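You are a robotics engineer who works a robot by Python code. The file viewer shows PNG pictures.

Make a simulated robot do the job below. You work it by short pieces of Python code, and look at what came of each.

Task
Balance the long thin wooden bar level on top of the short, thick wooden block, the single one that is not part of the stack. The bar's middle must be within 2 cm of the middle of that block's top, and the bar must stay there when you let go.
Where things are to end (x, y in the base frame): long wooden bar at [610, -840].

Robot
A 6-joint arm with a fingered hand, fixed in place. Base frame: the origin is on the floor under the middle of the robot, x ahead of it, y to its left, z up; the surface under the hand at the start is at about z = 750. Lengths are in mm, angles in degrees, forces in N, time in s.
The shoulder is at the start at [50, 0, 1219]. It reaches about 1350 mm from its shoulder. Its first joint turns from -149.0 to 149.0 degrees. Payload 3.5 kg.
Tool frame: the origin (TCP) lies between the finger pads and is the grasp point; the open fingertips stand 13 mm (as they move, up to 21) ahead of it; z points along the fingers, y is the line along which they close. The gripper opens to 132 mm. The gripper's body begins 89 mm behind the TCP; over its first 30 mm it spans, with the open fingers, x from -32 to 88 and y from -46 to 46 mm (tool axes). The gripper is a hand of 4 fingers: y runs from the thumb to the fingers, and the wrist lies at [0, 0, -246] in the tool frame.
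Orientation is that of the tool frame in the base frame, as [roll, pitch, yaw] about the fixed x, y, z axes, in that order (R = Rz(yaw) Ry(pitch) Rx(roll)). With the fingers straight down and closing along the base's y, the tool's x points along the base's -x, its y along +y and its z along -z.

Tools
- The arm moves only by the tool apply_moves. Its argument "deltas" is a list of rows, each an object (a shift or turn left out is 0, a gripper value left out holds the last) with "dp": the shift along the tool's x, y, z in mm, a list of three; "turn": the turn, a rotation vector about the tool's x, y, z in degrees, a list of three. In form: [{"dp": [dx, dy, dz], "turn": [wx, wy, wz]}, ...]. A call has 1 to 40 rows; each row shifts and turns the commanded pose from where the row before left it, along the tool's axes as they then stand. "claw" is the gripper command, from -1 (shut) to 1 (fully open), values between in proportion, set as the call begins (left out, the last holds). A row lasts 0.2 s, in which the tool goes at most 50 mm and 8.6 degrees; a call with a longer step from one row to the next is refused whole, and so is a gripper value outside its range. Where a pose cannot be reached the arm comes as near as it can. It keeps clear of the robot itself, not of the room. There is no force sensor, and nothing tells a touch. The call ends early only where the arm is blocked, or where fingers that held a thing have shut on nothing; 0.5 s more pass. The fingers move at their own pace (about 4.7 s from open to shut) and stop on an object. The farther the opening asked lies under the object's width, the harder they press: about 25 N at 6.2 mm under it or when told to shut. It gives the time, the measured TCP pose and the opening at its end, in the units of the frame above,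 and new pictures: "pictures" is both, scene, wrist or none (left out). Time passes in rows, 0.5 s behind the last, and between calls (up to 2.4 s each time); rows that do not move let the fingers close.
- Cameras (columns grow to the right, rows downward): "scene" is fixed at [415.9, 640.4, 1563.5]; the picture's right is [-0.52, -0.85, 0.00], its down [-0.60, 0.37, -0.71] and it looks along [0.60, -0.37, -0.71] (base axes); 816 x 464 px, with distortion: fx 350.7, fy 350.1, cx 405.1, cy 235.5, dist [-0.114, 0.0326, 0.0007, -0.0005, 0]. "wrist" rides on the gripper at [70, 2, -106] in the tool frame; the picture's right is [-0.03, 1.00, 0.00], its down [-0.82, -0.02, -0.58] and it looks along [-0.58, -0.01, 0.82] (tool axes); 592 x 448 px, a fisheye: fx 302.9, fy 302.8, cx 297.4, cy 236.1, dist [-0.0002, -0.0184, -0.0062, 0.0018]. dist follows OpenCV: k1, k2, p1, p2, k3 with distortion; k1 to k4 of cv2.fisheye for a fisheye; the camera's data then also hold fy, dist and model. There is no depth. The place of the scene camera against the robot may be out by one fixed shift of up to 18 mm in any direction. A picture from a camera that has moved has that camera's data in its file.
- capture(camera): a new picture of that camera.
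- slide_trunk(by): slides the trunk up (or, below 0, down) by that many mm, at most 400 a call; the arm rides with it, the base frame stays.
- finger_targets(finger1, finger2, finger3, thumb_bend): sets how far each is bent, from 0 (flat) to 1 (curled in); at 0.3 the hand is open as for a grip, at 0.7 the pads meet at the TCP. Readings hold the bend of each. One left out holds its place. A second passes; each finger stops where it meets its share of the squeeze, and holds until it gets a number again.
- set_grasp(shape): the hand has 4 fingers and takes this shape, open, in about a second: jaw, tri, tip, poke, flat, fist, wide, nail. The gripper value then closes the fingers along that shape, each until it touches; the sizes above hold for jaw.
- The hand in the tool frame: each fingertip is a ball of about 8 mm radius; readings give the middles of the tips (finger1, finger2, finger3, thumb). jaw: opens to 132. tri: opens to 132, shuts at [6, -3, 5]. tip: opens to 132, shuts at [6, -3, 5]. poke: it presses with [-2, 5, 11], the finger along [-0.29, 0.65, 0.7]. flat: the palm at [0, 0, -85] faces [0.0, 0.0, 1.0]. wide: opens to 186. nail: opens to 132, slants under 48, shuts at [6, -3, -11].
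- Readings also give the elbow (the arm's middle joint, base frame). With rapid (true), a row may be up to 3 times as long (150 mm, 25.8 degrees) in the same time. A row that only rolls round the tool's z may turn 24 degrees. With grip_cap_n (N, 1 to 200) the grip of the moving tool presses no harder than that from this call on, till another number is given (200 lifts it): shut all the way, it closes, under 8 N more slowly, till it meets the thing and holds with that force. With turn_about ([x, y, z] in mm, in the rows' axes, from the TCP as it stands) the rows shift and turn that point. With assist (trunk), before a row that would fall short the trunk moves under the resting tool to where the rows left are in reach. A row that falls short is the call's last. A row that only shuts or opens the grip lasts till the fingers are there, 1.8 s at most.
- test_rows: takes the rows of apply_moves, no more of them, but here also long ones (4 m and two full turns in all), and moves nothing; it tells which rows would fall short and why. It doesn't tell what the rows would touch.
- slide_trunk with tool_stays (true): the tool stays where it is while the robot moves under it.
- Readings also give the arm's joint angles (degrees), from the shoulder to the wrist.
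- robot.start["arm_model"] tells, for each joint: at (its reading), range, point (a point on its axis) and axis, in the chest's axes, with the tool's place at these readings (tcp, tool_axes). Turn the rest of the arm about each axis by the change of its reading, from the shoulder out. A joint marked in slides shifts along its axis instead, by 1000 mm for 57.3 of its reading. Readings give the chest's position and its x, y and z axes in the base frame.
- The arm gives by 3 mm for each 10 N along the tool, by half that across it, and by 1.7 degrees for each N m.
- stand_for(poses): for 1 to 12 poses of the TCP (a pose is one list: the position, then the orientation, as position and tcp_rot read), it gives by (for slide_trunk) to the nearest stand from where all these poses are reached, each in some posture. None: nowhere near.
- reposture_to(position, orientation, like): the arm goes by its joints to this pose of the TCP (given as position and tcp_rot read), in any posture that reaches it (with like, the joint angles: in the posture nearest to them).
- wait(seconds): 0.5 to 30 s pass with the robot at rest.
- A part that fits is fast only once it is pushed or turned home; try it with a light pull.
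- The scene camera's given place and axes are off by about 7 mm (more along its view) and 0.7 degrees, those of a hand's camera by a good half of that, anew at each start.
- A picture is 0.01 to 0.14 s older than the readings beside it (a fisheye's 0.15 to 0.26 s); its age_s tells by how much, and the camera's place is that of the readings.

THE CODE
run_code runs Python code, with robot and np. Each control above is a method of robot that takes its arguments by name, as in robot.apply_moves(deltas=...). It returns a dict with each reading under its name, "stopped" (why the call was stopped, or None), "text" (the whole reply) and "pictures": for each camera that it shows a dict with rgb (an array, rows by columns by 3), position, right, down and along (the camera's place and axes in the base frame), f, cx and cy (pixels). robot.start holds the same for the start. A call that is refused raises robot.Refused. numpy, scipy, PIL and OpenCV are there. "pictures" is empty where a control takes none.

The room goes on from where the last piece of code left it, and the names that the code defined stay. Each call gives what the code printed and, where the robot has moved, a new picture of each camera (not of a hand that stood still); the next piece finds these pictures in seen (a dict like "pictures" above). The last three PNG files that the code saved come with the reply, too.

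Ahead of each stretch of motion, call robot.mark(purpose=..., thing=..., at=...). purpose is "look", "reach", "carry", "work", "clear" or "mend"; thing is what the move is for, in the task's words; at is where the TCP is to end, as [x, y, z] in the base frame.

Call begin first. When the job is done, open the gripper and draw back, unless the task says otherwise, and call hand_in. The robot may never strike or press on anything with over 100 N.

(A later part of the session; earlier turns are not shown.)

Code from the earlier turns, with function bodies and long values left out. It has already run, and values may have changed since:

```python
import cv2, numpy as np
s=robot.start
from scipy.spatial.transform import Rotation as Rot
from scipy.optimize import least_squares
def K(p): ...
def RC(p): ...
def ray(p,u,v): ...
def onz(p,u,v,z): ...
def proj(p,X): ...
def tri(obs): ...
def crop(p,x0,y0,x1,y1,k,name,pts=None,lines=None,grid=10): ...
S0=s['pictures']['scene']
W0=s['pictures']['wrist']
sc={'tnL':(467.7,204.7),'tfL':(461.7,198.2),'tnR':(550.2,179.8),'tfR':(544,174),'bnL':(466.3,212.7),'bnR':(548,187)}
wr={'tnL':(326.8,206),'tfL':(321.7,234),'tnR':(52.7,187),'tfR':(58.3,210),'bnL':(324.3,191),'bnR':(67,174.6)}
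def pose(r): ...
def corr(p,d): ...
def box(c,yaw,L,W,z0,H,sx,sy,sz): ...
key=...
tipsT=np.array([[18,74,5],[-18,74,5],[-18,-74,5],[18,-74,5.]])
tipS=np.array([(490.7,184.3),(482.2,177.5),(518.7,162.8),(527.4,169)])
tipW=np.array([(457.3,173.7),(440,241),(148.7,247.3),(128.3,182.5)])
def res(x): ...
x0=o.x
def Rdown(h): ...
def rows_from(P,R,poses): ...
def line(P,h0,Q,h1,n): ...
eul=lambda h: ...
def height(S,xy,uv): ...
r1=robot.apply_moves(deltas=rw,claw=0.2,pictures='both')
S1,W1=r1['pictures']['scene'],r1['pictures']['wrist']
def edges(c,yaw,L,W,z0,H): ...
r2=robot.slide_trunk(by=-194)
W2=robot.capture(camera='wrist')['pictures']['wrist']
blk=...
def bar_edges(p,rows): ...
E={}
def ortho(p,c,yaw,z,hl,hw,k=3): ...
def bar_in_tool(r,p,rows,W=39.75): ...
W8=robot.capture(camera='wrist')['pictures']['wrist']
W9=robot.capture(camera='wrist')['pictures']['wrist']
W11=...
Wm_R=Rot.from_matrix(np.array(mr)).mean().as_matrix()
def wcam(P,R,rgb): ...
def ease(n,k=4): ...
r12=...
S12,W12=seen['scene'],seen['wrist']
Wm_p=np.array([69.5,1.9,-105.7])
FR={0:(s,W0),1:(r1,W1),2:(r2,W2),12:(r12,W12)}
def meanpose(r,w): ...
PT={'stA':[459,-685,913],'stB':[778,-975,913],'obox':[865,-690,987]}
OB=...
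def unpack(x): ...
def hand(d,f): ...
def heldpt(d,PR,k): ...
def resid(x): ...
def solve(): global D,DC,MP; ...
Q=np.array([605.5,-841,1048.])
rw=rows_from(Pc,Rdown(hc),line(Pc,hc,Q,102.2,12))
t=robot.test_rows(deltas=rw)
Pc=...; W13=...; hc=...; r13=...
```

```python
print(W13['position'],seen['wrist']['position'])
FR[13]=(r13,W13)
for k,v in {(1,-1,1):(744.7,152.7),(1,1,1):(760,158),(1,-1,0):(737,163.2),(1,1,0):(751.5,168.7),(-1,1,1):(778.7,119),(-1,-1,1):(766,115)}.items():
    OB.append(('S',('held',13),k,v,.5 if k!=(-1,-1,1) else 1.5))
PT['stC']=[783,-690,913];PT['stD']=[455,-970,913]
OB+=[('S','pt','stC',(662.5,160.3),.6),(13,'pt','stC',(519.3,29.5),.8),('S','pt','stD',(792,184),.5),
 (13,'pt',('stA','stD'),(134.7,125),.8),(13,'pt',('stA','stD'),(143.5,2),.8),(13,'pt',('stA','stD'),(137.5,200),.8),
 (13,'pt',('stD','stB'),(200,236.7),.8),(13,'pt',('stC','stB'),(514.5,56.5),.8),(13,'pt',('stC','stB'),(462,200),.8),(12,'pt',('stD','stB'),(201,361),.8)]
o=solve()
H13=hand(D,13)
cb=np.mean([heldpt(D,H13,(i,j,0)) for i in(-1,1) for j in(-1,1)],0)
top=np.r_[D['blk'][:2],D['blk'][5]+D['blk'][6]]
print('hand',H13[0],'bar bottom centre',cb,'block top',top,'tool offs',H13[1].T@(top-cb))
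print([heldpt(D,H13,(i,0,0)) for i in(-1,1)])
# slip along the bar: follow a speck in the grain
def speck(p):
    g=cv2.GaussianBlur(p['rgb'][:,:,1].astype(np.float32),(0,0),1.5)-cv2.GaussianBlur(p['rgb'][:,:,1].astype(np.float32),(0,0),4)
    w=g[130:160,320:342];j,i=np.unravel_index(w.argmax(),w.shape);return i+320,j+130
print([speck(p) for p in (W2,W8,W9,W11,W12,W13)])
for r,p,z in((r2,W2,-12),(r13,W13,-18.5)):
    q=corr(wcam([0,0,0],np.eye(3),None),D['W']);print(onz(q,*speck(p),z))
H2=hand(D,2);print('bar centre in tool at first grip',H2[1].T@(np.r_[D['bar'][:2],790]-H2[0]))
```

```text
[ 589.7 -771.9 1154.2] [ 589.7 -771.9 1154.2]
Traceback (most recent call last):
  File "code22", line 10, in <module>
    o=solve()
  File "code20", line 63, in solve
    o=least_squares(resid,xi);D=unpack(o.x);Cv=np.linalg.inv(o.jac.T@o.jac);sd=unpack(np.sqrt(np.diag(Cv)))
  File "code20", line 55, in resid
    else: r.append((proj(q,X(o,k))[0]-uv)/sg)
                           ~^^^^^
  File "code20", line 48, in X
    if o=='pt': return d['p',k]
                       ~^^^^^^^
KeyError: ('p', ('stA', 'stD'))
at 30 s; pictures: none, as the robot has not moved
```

```python
def resid(x):
    d=unpack(x);H={f:hand(d,f) for f in FR}
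    C={f:corr(wcam(*H[f],None),d['W']) for f in FR};C['S']=corr(S0,d['S'])
    r=[d['S'][:3]/12,d['S'][3:]/.5,d['W'][:3]/3,d['W'][3:]/.3,[(d['bar'][5]-750)/3,d['held'][4]/.5,d['held'][0]/4]]
    for f in FR: r+=[d['f',f][:3]/.7,d['f',f][3:]/.15]
    r.append([(d['p',p][2]-d['blk'][5])/.5 for p in PT if p[:2]=='st'])
    T=H[0][0]+tipsT@H[0][1].T
    r+=[(proj(C['S'],T)-tipS).ravel()/.6,(proj(C[0],T)-tipW).ravel()/1.5]
    def X(o,k):
        if o=='bar0': return box(d['bar'][:2],*d['bar'][2:],*k)
        if o=='blk': return box(d['blk'][:2],*d['blk'][2:],*k)
        if o=='pt': return d['p',k]
        return heldpt(d,H[o[1]],k)
    for (c,o,k,uv,sg),dc in zip(OB,DC):
        q=C[c]
        if isinstance(k,tuple) and len(k)==2:
            n=np.cross(X(o,k[0])-q['position'],X(o,k[1])-q['position']);n/=np.linalg.norm(n)
            r.append([n@(RC(q).T@dc)*q['f']/sg])
        else: r.append((proj(q,X(o,k))[0]-uv)/sg)
    return np.concatenate(r)
o=solve()
H13=hand(D,13)
cb=np.mean([heldpt(D,H13,(i,j,0)) for i in(-1,1) for j in(-1,1)],0)
top=np.r_[D['blk'][:2],D['blk'][5]+D['blk'][6]]
print('hand',H13[0],'bar bottom centre',cb,'block top',top,'tool offs',H13[1].T@(top-cb))
print([heldpt(D,H13,(i,0,0)) for i in(-1,1)])
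def speck(p):
    g=cv2.GaussianBlur(p['rgb'][:,:,1].astype(np.float32),(0,0),1.5)-cv2.GaussianBlur(p['rgb'][:,:,1].astype(np.float32),(0,0),4)
    w=g[130:160,320:342];j,i=np.unravel_index(w.argmax(),w.shape);return int(i+320),int(j+130)
print([speck(p) for p in (W2,W8,W9,W11,W12,W13)])
for r,p,z in((r2,W2,-12),(r13,W13,-18.5)):
    q=corr(wcam([0,0,0],np.eye(3),None),D['W']);print(onz(q,*speck(p),z))
H2=hand(D,2);print('bar centre in tool at first grip',H2[1].T@(np.r_[D['bar'][:2],790]-H2[0]))
```

```text
S [11.6  6.7 -7.   0.6 -0.2 -0.3] +- [3.  3.6 4.3 0.2 0.2 0.1]
W [ 1.4  3.5  0.   0.1 -0.4 -0. ] +- [0.6 0.5 0.7 0.1 0.1 0.1]
bar [1057.8 -206.8   81.8  368.2   39.6  752.1   36.6] +- [0.6 1.  0.2 1.2 0.3 1.1 0.7]
held [  2.1   1.1 -18.   -0.   -0.4] +- [1.8 0.4 0.9 0.2 0.2]
blk [ 603.9 -839.8  102.2  139.6   47.   912.8   74. ] +- [0.9 1.7 0.3 1.4 0.6 1.3 0.7]
('f', 0) [ 0.3 -0.1  0.2  0.1 -0.  -0.1] +- [0.6 0.7 0.6 0.1 0.1 0.1]
('f', 1) [-0.1  0.1 -0.1  0.   0.   0.3] +- [0.6 0.7 0.7 0.1 0.1 0.1]
('f', 2) [ 0.2 -0.  -0.1 -0.   0.  -0.1] +- [0.5 0.7 0.6 0.1 0.1 0.1]
('f', 12) [-0.5 -0.1  0.1 -0.   0.1  0. ] +- [0.6 0.7 0.6 0.1 0.1 0.1]
('f', 13) [ 0.2  0.1 -0.2  0.  -0.1 -0.1] +- [0.6 0.7 0.6 0.1 0.1 0.1]
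('p', 'stA') [ 462.  -678.5  912.6] +- [1.3 1.4 1.3]
('p', 'stB') [ 778.9 -962.8  912.8] +- [1.5 3.  1.3]
('p', 'stC') [ 781.3 -680.8  912.7] +- [1.4 1.5 1.3]
('p', 'stD') [ 459.1 -961.1  912.7] +- [1.4 1.9 1.3]
rms 0.5389130021953983 2.0745499342791303 top 986.7256059053493 1.1961227232272977
hand [ 601.9 -839.8 1047.8] bar bottom centre [ 602.6 -837.8 1029.2] block top [ 603.9 -839.8  986.7] tool offs [-2.3  0.8 42.5]
[array([  639.9, -1018.1,  1030.3]), array([ 565.4, -657.5, 1028.1])]
[(329, 141), (333, 146), (333, 145), (333, 145), (332, 145), (332, 145)]
[ 36.5  13.4 -12. ]
[ 37.2  13.6 -18.5]
bar centre in tool at first grip [  1.5   0.9 -12.3]
at 30 s; pictures: none, as the robot has not moved
```

```python
robot.mark(purpose="carry",thing="long wooden bar",at=[602,-840,1005.5])
r14=robot.slide_trunk(by=-42.5)
print(r14['text'])
W14=robot.capture(camera='wrist')['pictures']['wrist'];S14=robot.capture(camera='scene')['pictures']['scene']
print(W14['position'],speck(W14),bar_edges(W13,[10,40,70,100,130]).T,bar_edges(W14,[10,40,70,100,130]).T)
crop(S14,690,100,816,210,10,'b.png')
```

```text
t: 30.6
position: [603.0, -839.5, 1008.8]
tcp_rot: [180.0, 0.0, 102.0]
grip_width: 34.8
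shape: jaw
bend: [0.6, 0.6, 0.61, 0.6]
fingertips: [[18.5, 25.7, 3.3], [-17.7, 26.9, 4.2], [-18.6, -23.9, 5.6], [18.6, -23.2, 5.1]]
joint angles: [56.6, 0.0, 14.1, 16.1, 0.0, -90.1, -68.7]
elbow: [548.0, -756.4, 1253.3]
trunk travel left (down, up): [-916.0, 54.0]
chest position: [-1.1, 2.2, 1252.5]
chest axes: [[1.0, 0.0, 0.0008], [0.0, 1.0, -0.0013], [-0.0008, 0.0013, 1.0]]
[ 590.3 -771.4 1113.4] (333, 148) [[ 10.   40.   70.  100.  130. ]
 [216.3 217.9 220.1 222.8 225.8]
 [358.2 358.2 357.8 356.8 355.7]] [[ 10.   40.   70.  100.  130. ]
 [215.1 216.8 219.  221.8 224.8]
 [360.1 360.  359.1 358.1 356.8]]
at 31 s; pictures: scene, wrist, b.png
```

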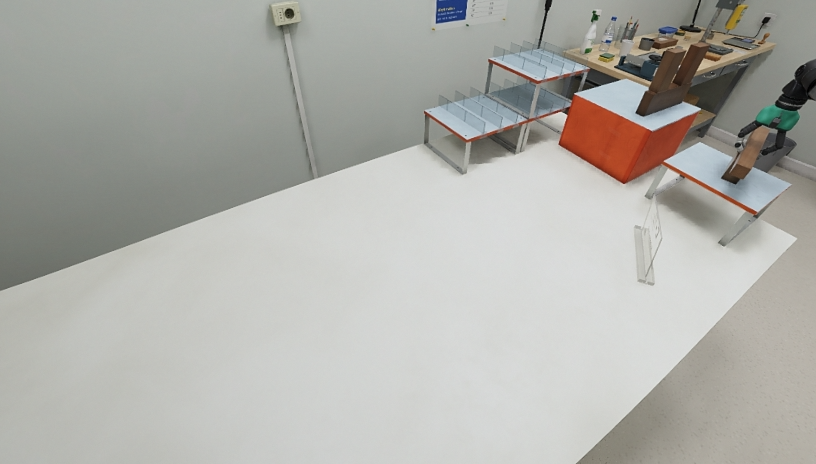

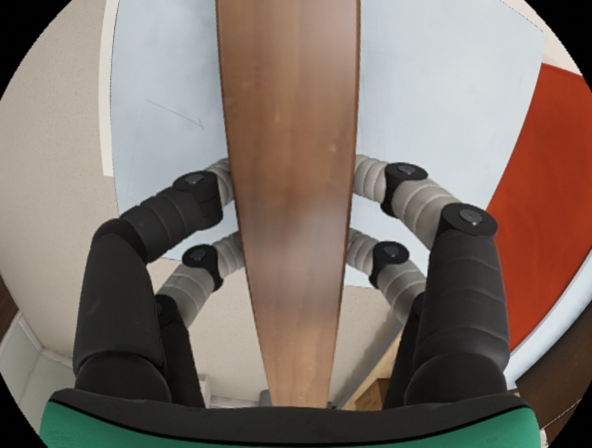

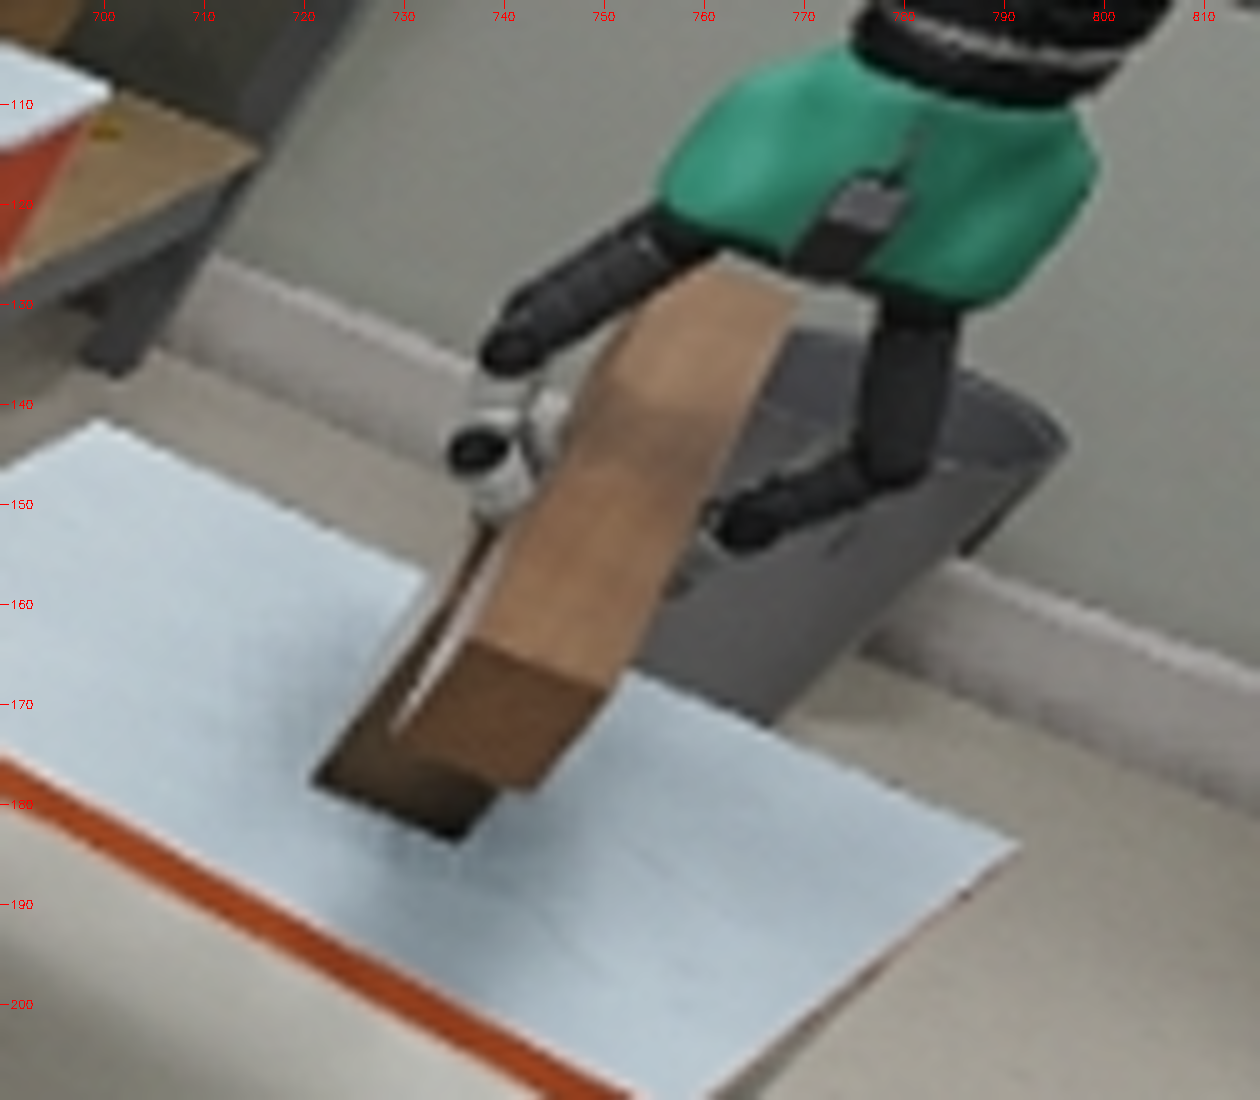

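```python
robot.mark(purpose="clear",thing="long wooden bar",at=[602,-840,1058])
r15=robot.apply_moves(deltas=[{}],claw=0.25,pictures='both')
print(r15['text'])
W15=r15['pictures']['wrist'];print(speck(W15),bar_edges(W15,[10,40,70,100,130]).T)
```

```text
t: 31.9
position: [604.5, -839.5, 1005.5]
tcp_rot: [-179.8, -0.1, 102.2]
grip_width: 79.1
shape: jaw
bend: [0.45, 0.45, 0.46, 0.47]
fingertips: [[17.6, 48.4, 4.6], [-17.7, 48.3, 5.6], [-18.1, -48.2, 5.0], [19.1, -48.8, 4.9]]
joint angles: [56.6, 0.0, 14.0, 16.1, 0.0, -90.1, -68.8]
elbow: [546.9, -755.3, 1251.0]
joints allow a turn about the tool's z of: [240.0, -100.0]
trunk travel left (down, up): [-916.0, 54.0]
chest position: [-0.2, -0.8, 1252.1]
chest axes: [[1.0, 0.0, 0.0], [0.0, 1.0, 0.0], [0.0, 0.0, 1.0]]
(335, 152) [[ 10.   40.   70.  100.  130. ]
 [214.9 216.2 218.1 220.8 223.8]
 [364.9 364.2 363.2 362.1 360.3]]
at 32 s; pictures: scene, wrist
```

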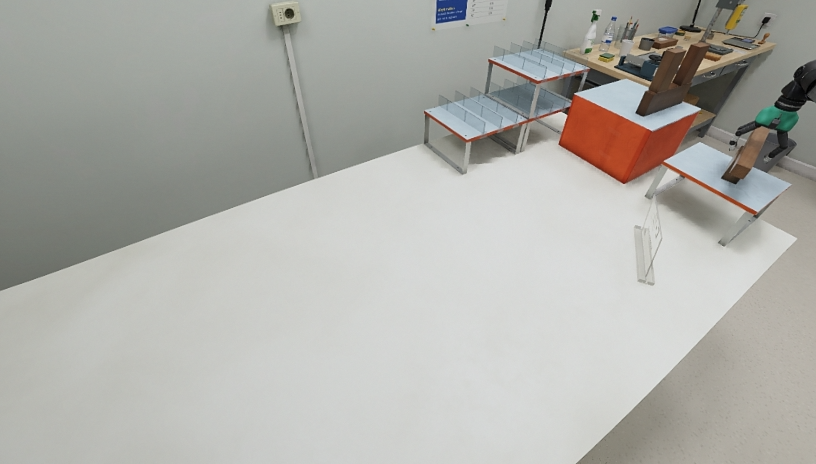

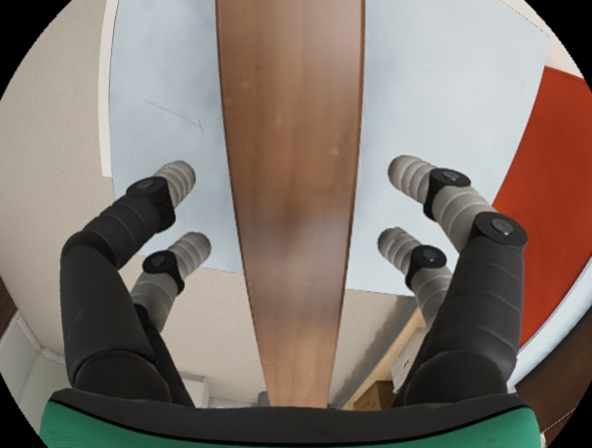

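```python
robot.mark(purpose="clear",thing="long wooden bar",at=[418,-558,1058])
r16=robot.slide_trunk(by=53)
print(r16['position'],r16['stopped'],r16['grip_width'])
W16=robot.capture(camera='wrist')['pictures']['wrist'];g=bar_in_tool(r16,W16,[10,40,70,100,130,160,200]);print(g)
if r16['stopped'] is None and g[2]>25:
    A=np.array([604.,-840,1058]);rw=rows_from(A,Rdown(hc),line(A,hc,[418,-558,1058],hc,11))
    t=robot.test_rows(deltas=rw);print(t['text'])
    if 'every row' in t['text']:
        r17=robot.apply_moves(deltas=rw,pictures='both');print(r17['text'])
        S17,W17=r17['pictures']['scene'],r17['pictures']['wrist']
        crop(S17,690,100,816,210,10,'b.png')
        crop(W17,300,230,480,420,6,'a.png')
```

```text
[602.6, -841.0, 1058.4] None 79.1
[3.81, 0.6, 30.19, 0.11]
every row is in reach
fingertips at the last pose, as now bent (base frame): [[462.0, -529.0, 1054.0], [470.0, -564.0, 1054.0], [375.0, -584.0, 1054.0], [366.0, -548.0, 1054.0]]
t: 35.8
position: [419.5, -556.7, 1057.8]
tcp_rot: [-179.9, -0.1, 102.2]
grip_width: 79.1
shape: jaw
bend: [0.45, 0.45, 0.46, 0.47]
fingertips: [[17.6, 48.4, 4.6], [-17.7, 48.3, 5.6], [-18.1, -48.2, 5.0], [19.1, -48.8, 4.9]]
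joint angles: [56.5, 0.0, 4.5, 6.3, 0.0, -90.1, -68.7]
elbow: [361.1, -471.1, 1305.9]
joints allow a turn about the tool's z of: [240.0, -100.0]
trunk travel left (down, up): [-969.0, 1.0]
chest position: [-0.6, 0.2, 1305.1]
chest axes: [[1.0, 0.0, 0.0], [0.0, 1.0, 0.0], [0.0, 0.0, 1.0]]
at 36 s; pictures: scene, wrist, b.png, a.png
```

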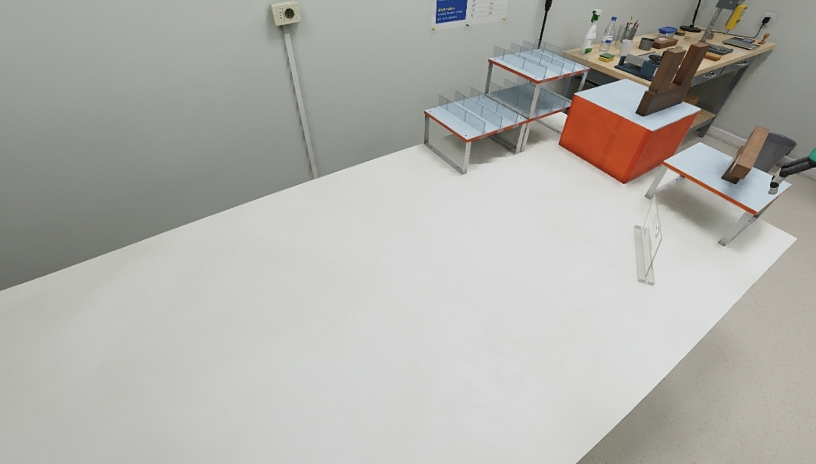

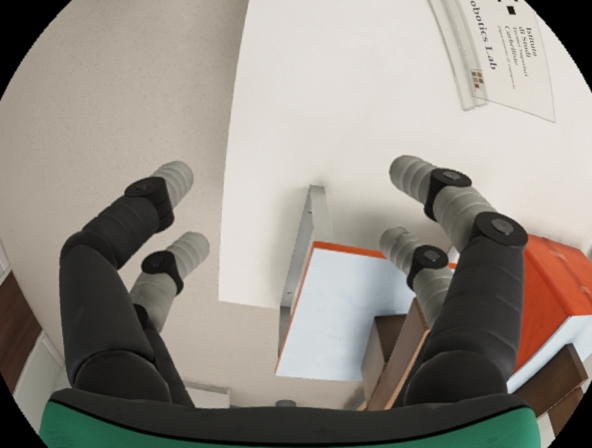

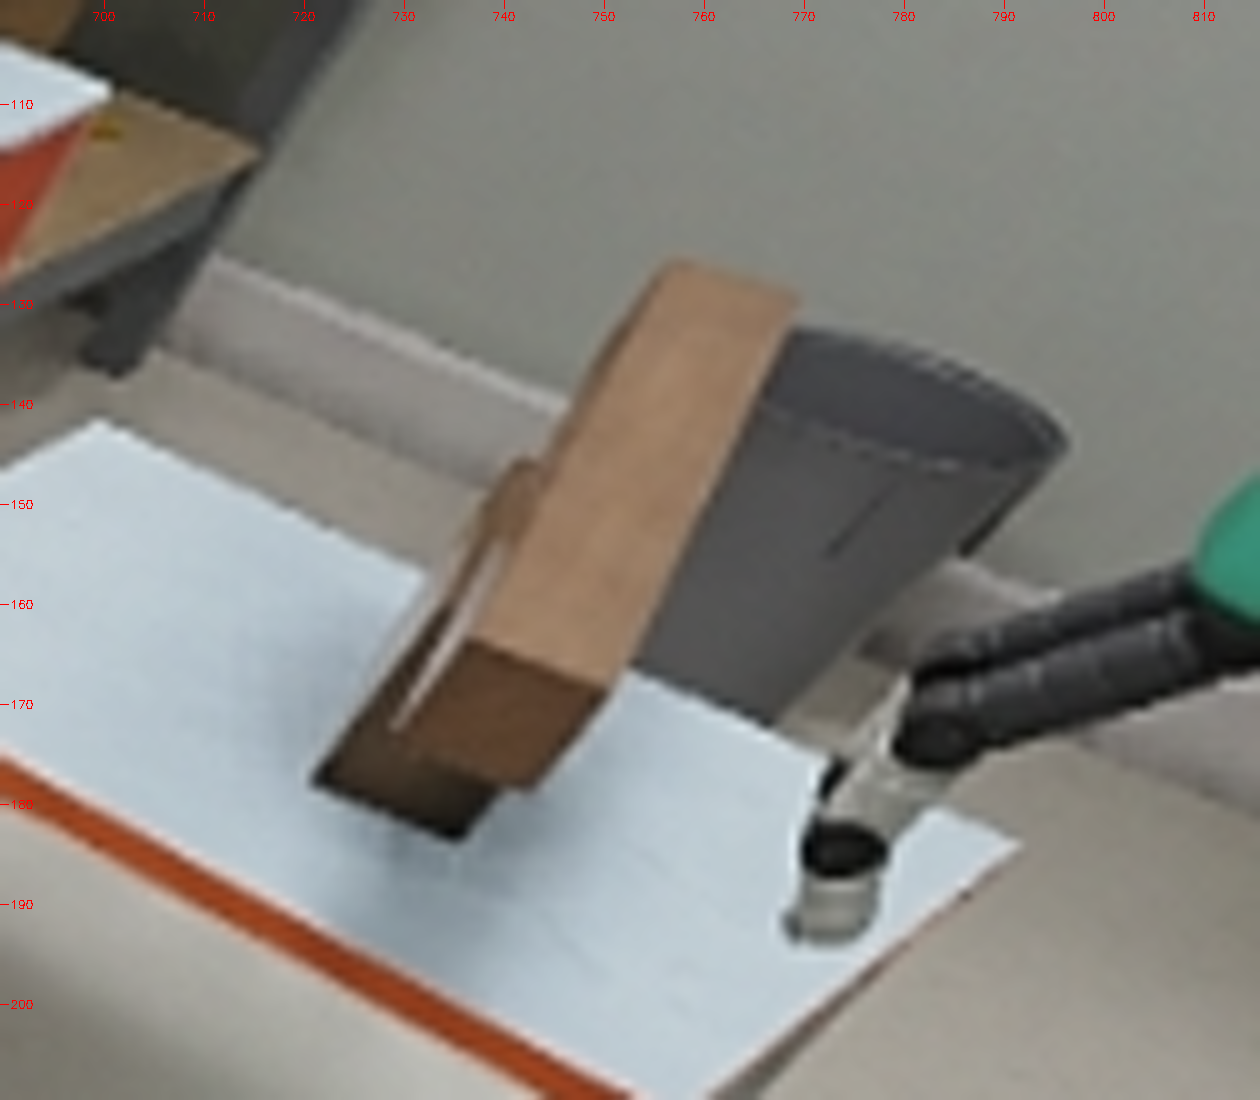

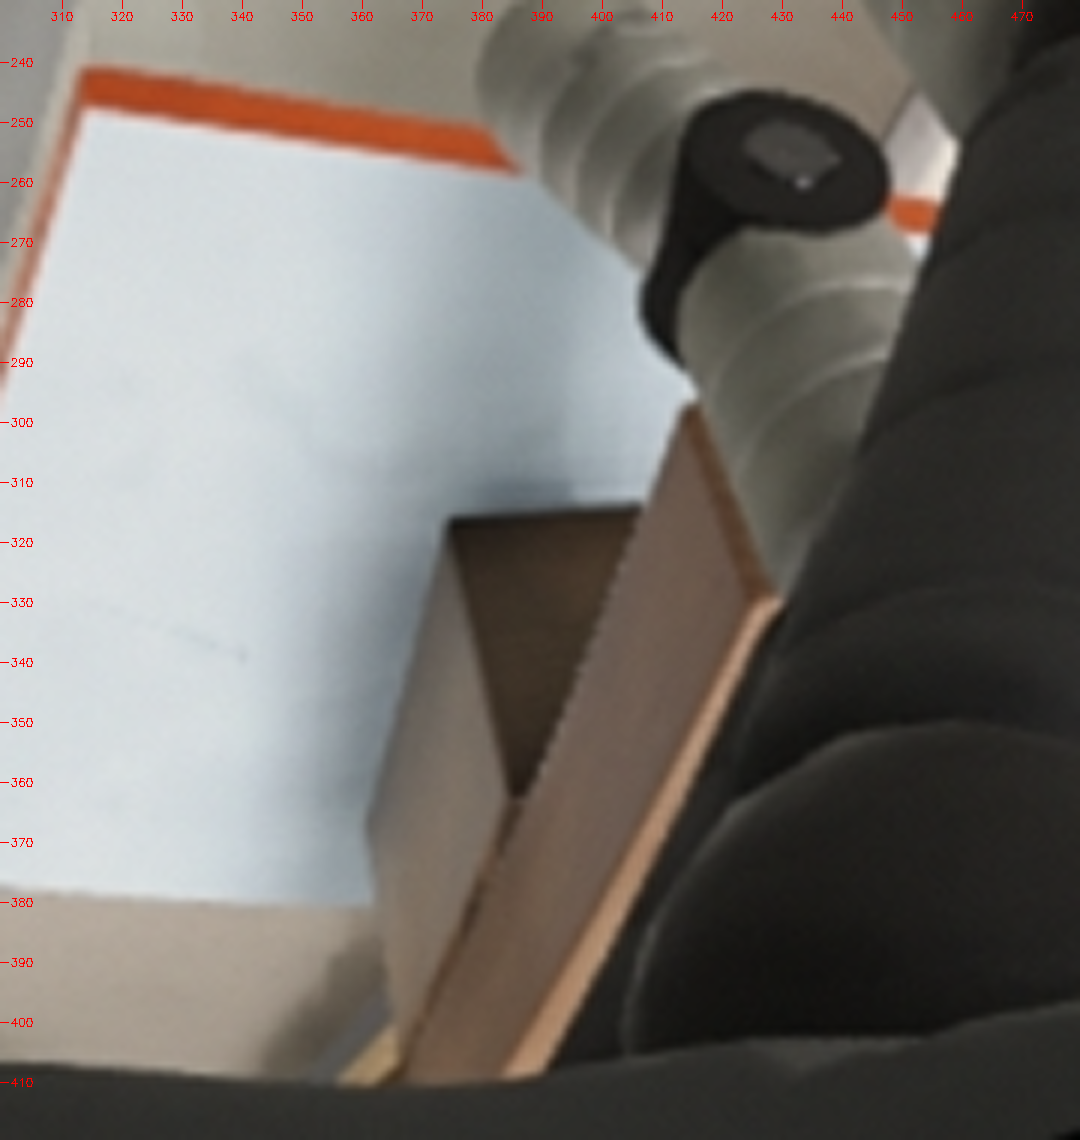

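```python
Sc=corr(S17,D['S']);Wc=corr(W17,D['W']);L_,W_,H_=D['bar'][3],D['bar'][4],D['bar'][6]
ob=[(Sc,(1,-1,1),(736,163.2)),(Sc,(1,1,1),(750.7,168.3)),(Sc,(1,-1,0),(728.3,173.5)),(Sc,(1,1,0),(742.7,179.3)),(Sc,(-1,1,1),(770,129)),(Sc,(-1,-1,1),(757,125)),(Wc,(1,1,0),(413.8,297)),(Wc,(1,1,1),(425.8,330))]
def f(x): return np.concatenate([proj(c,box(x[:2],x[2],L_,W_,x[3],H_,*k)+[0,0,k[0]*L_/2*np.radians(x[4])])[0]-uv for c,k,uv in ob])
o=least_squares(f,[604,-840,102,988,0]);print('bar x,y,yaw,bottom,tilt',o.x,np.abs(o.fun).max())
print('block',D['blk'],'offset',np.linalg.norm(o.x[:2]-D['blk'][:2]))
print('block corners now vs model',[proj(c,box(D['blk'][:2],*D['blk'][2:],*k))[0]-uv for c,k,uv in [(Wc,(1,1,0),(374.3,316.2)),(Wc,(1,1,1),(385,363)),(Wc,(-1,1,0),(360.5,368)),(Sc,(1,-1,0),(720.5,178)),(Sc,(1,1,0),(735.8,184))]])
```

```text
bar x,y,yaw,bottom,tilt [ 602.9 -836.6  101.6  990.7   -0.1] 0.7546132747461627
block [ 603.9 -839.8  102.2  139.6   47.   912.8   74. ] offset 3.4181542427207865
block corners now vs model [array([-0.9,  0.1]), array([-1.2,  0.2]), array([-0.9,  0.3]), array([0. , 0.1]), array([-0.3,  0.3])]
at 36 s; pictures: none, as the robot has not moved
```

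Request:
hand_in()

```text
Handed in.
```

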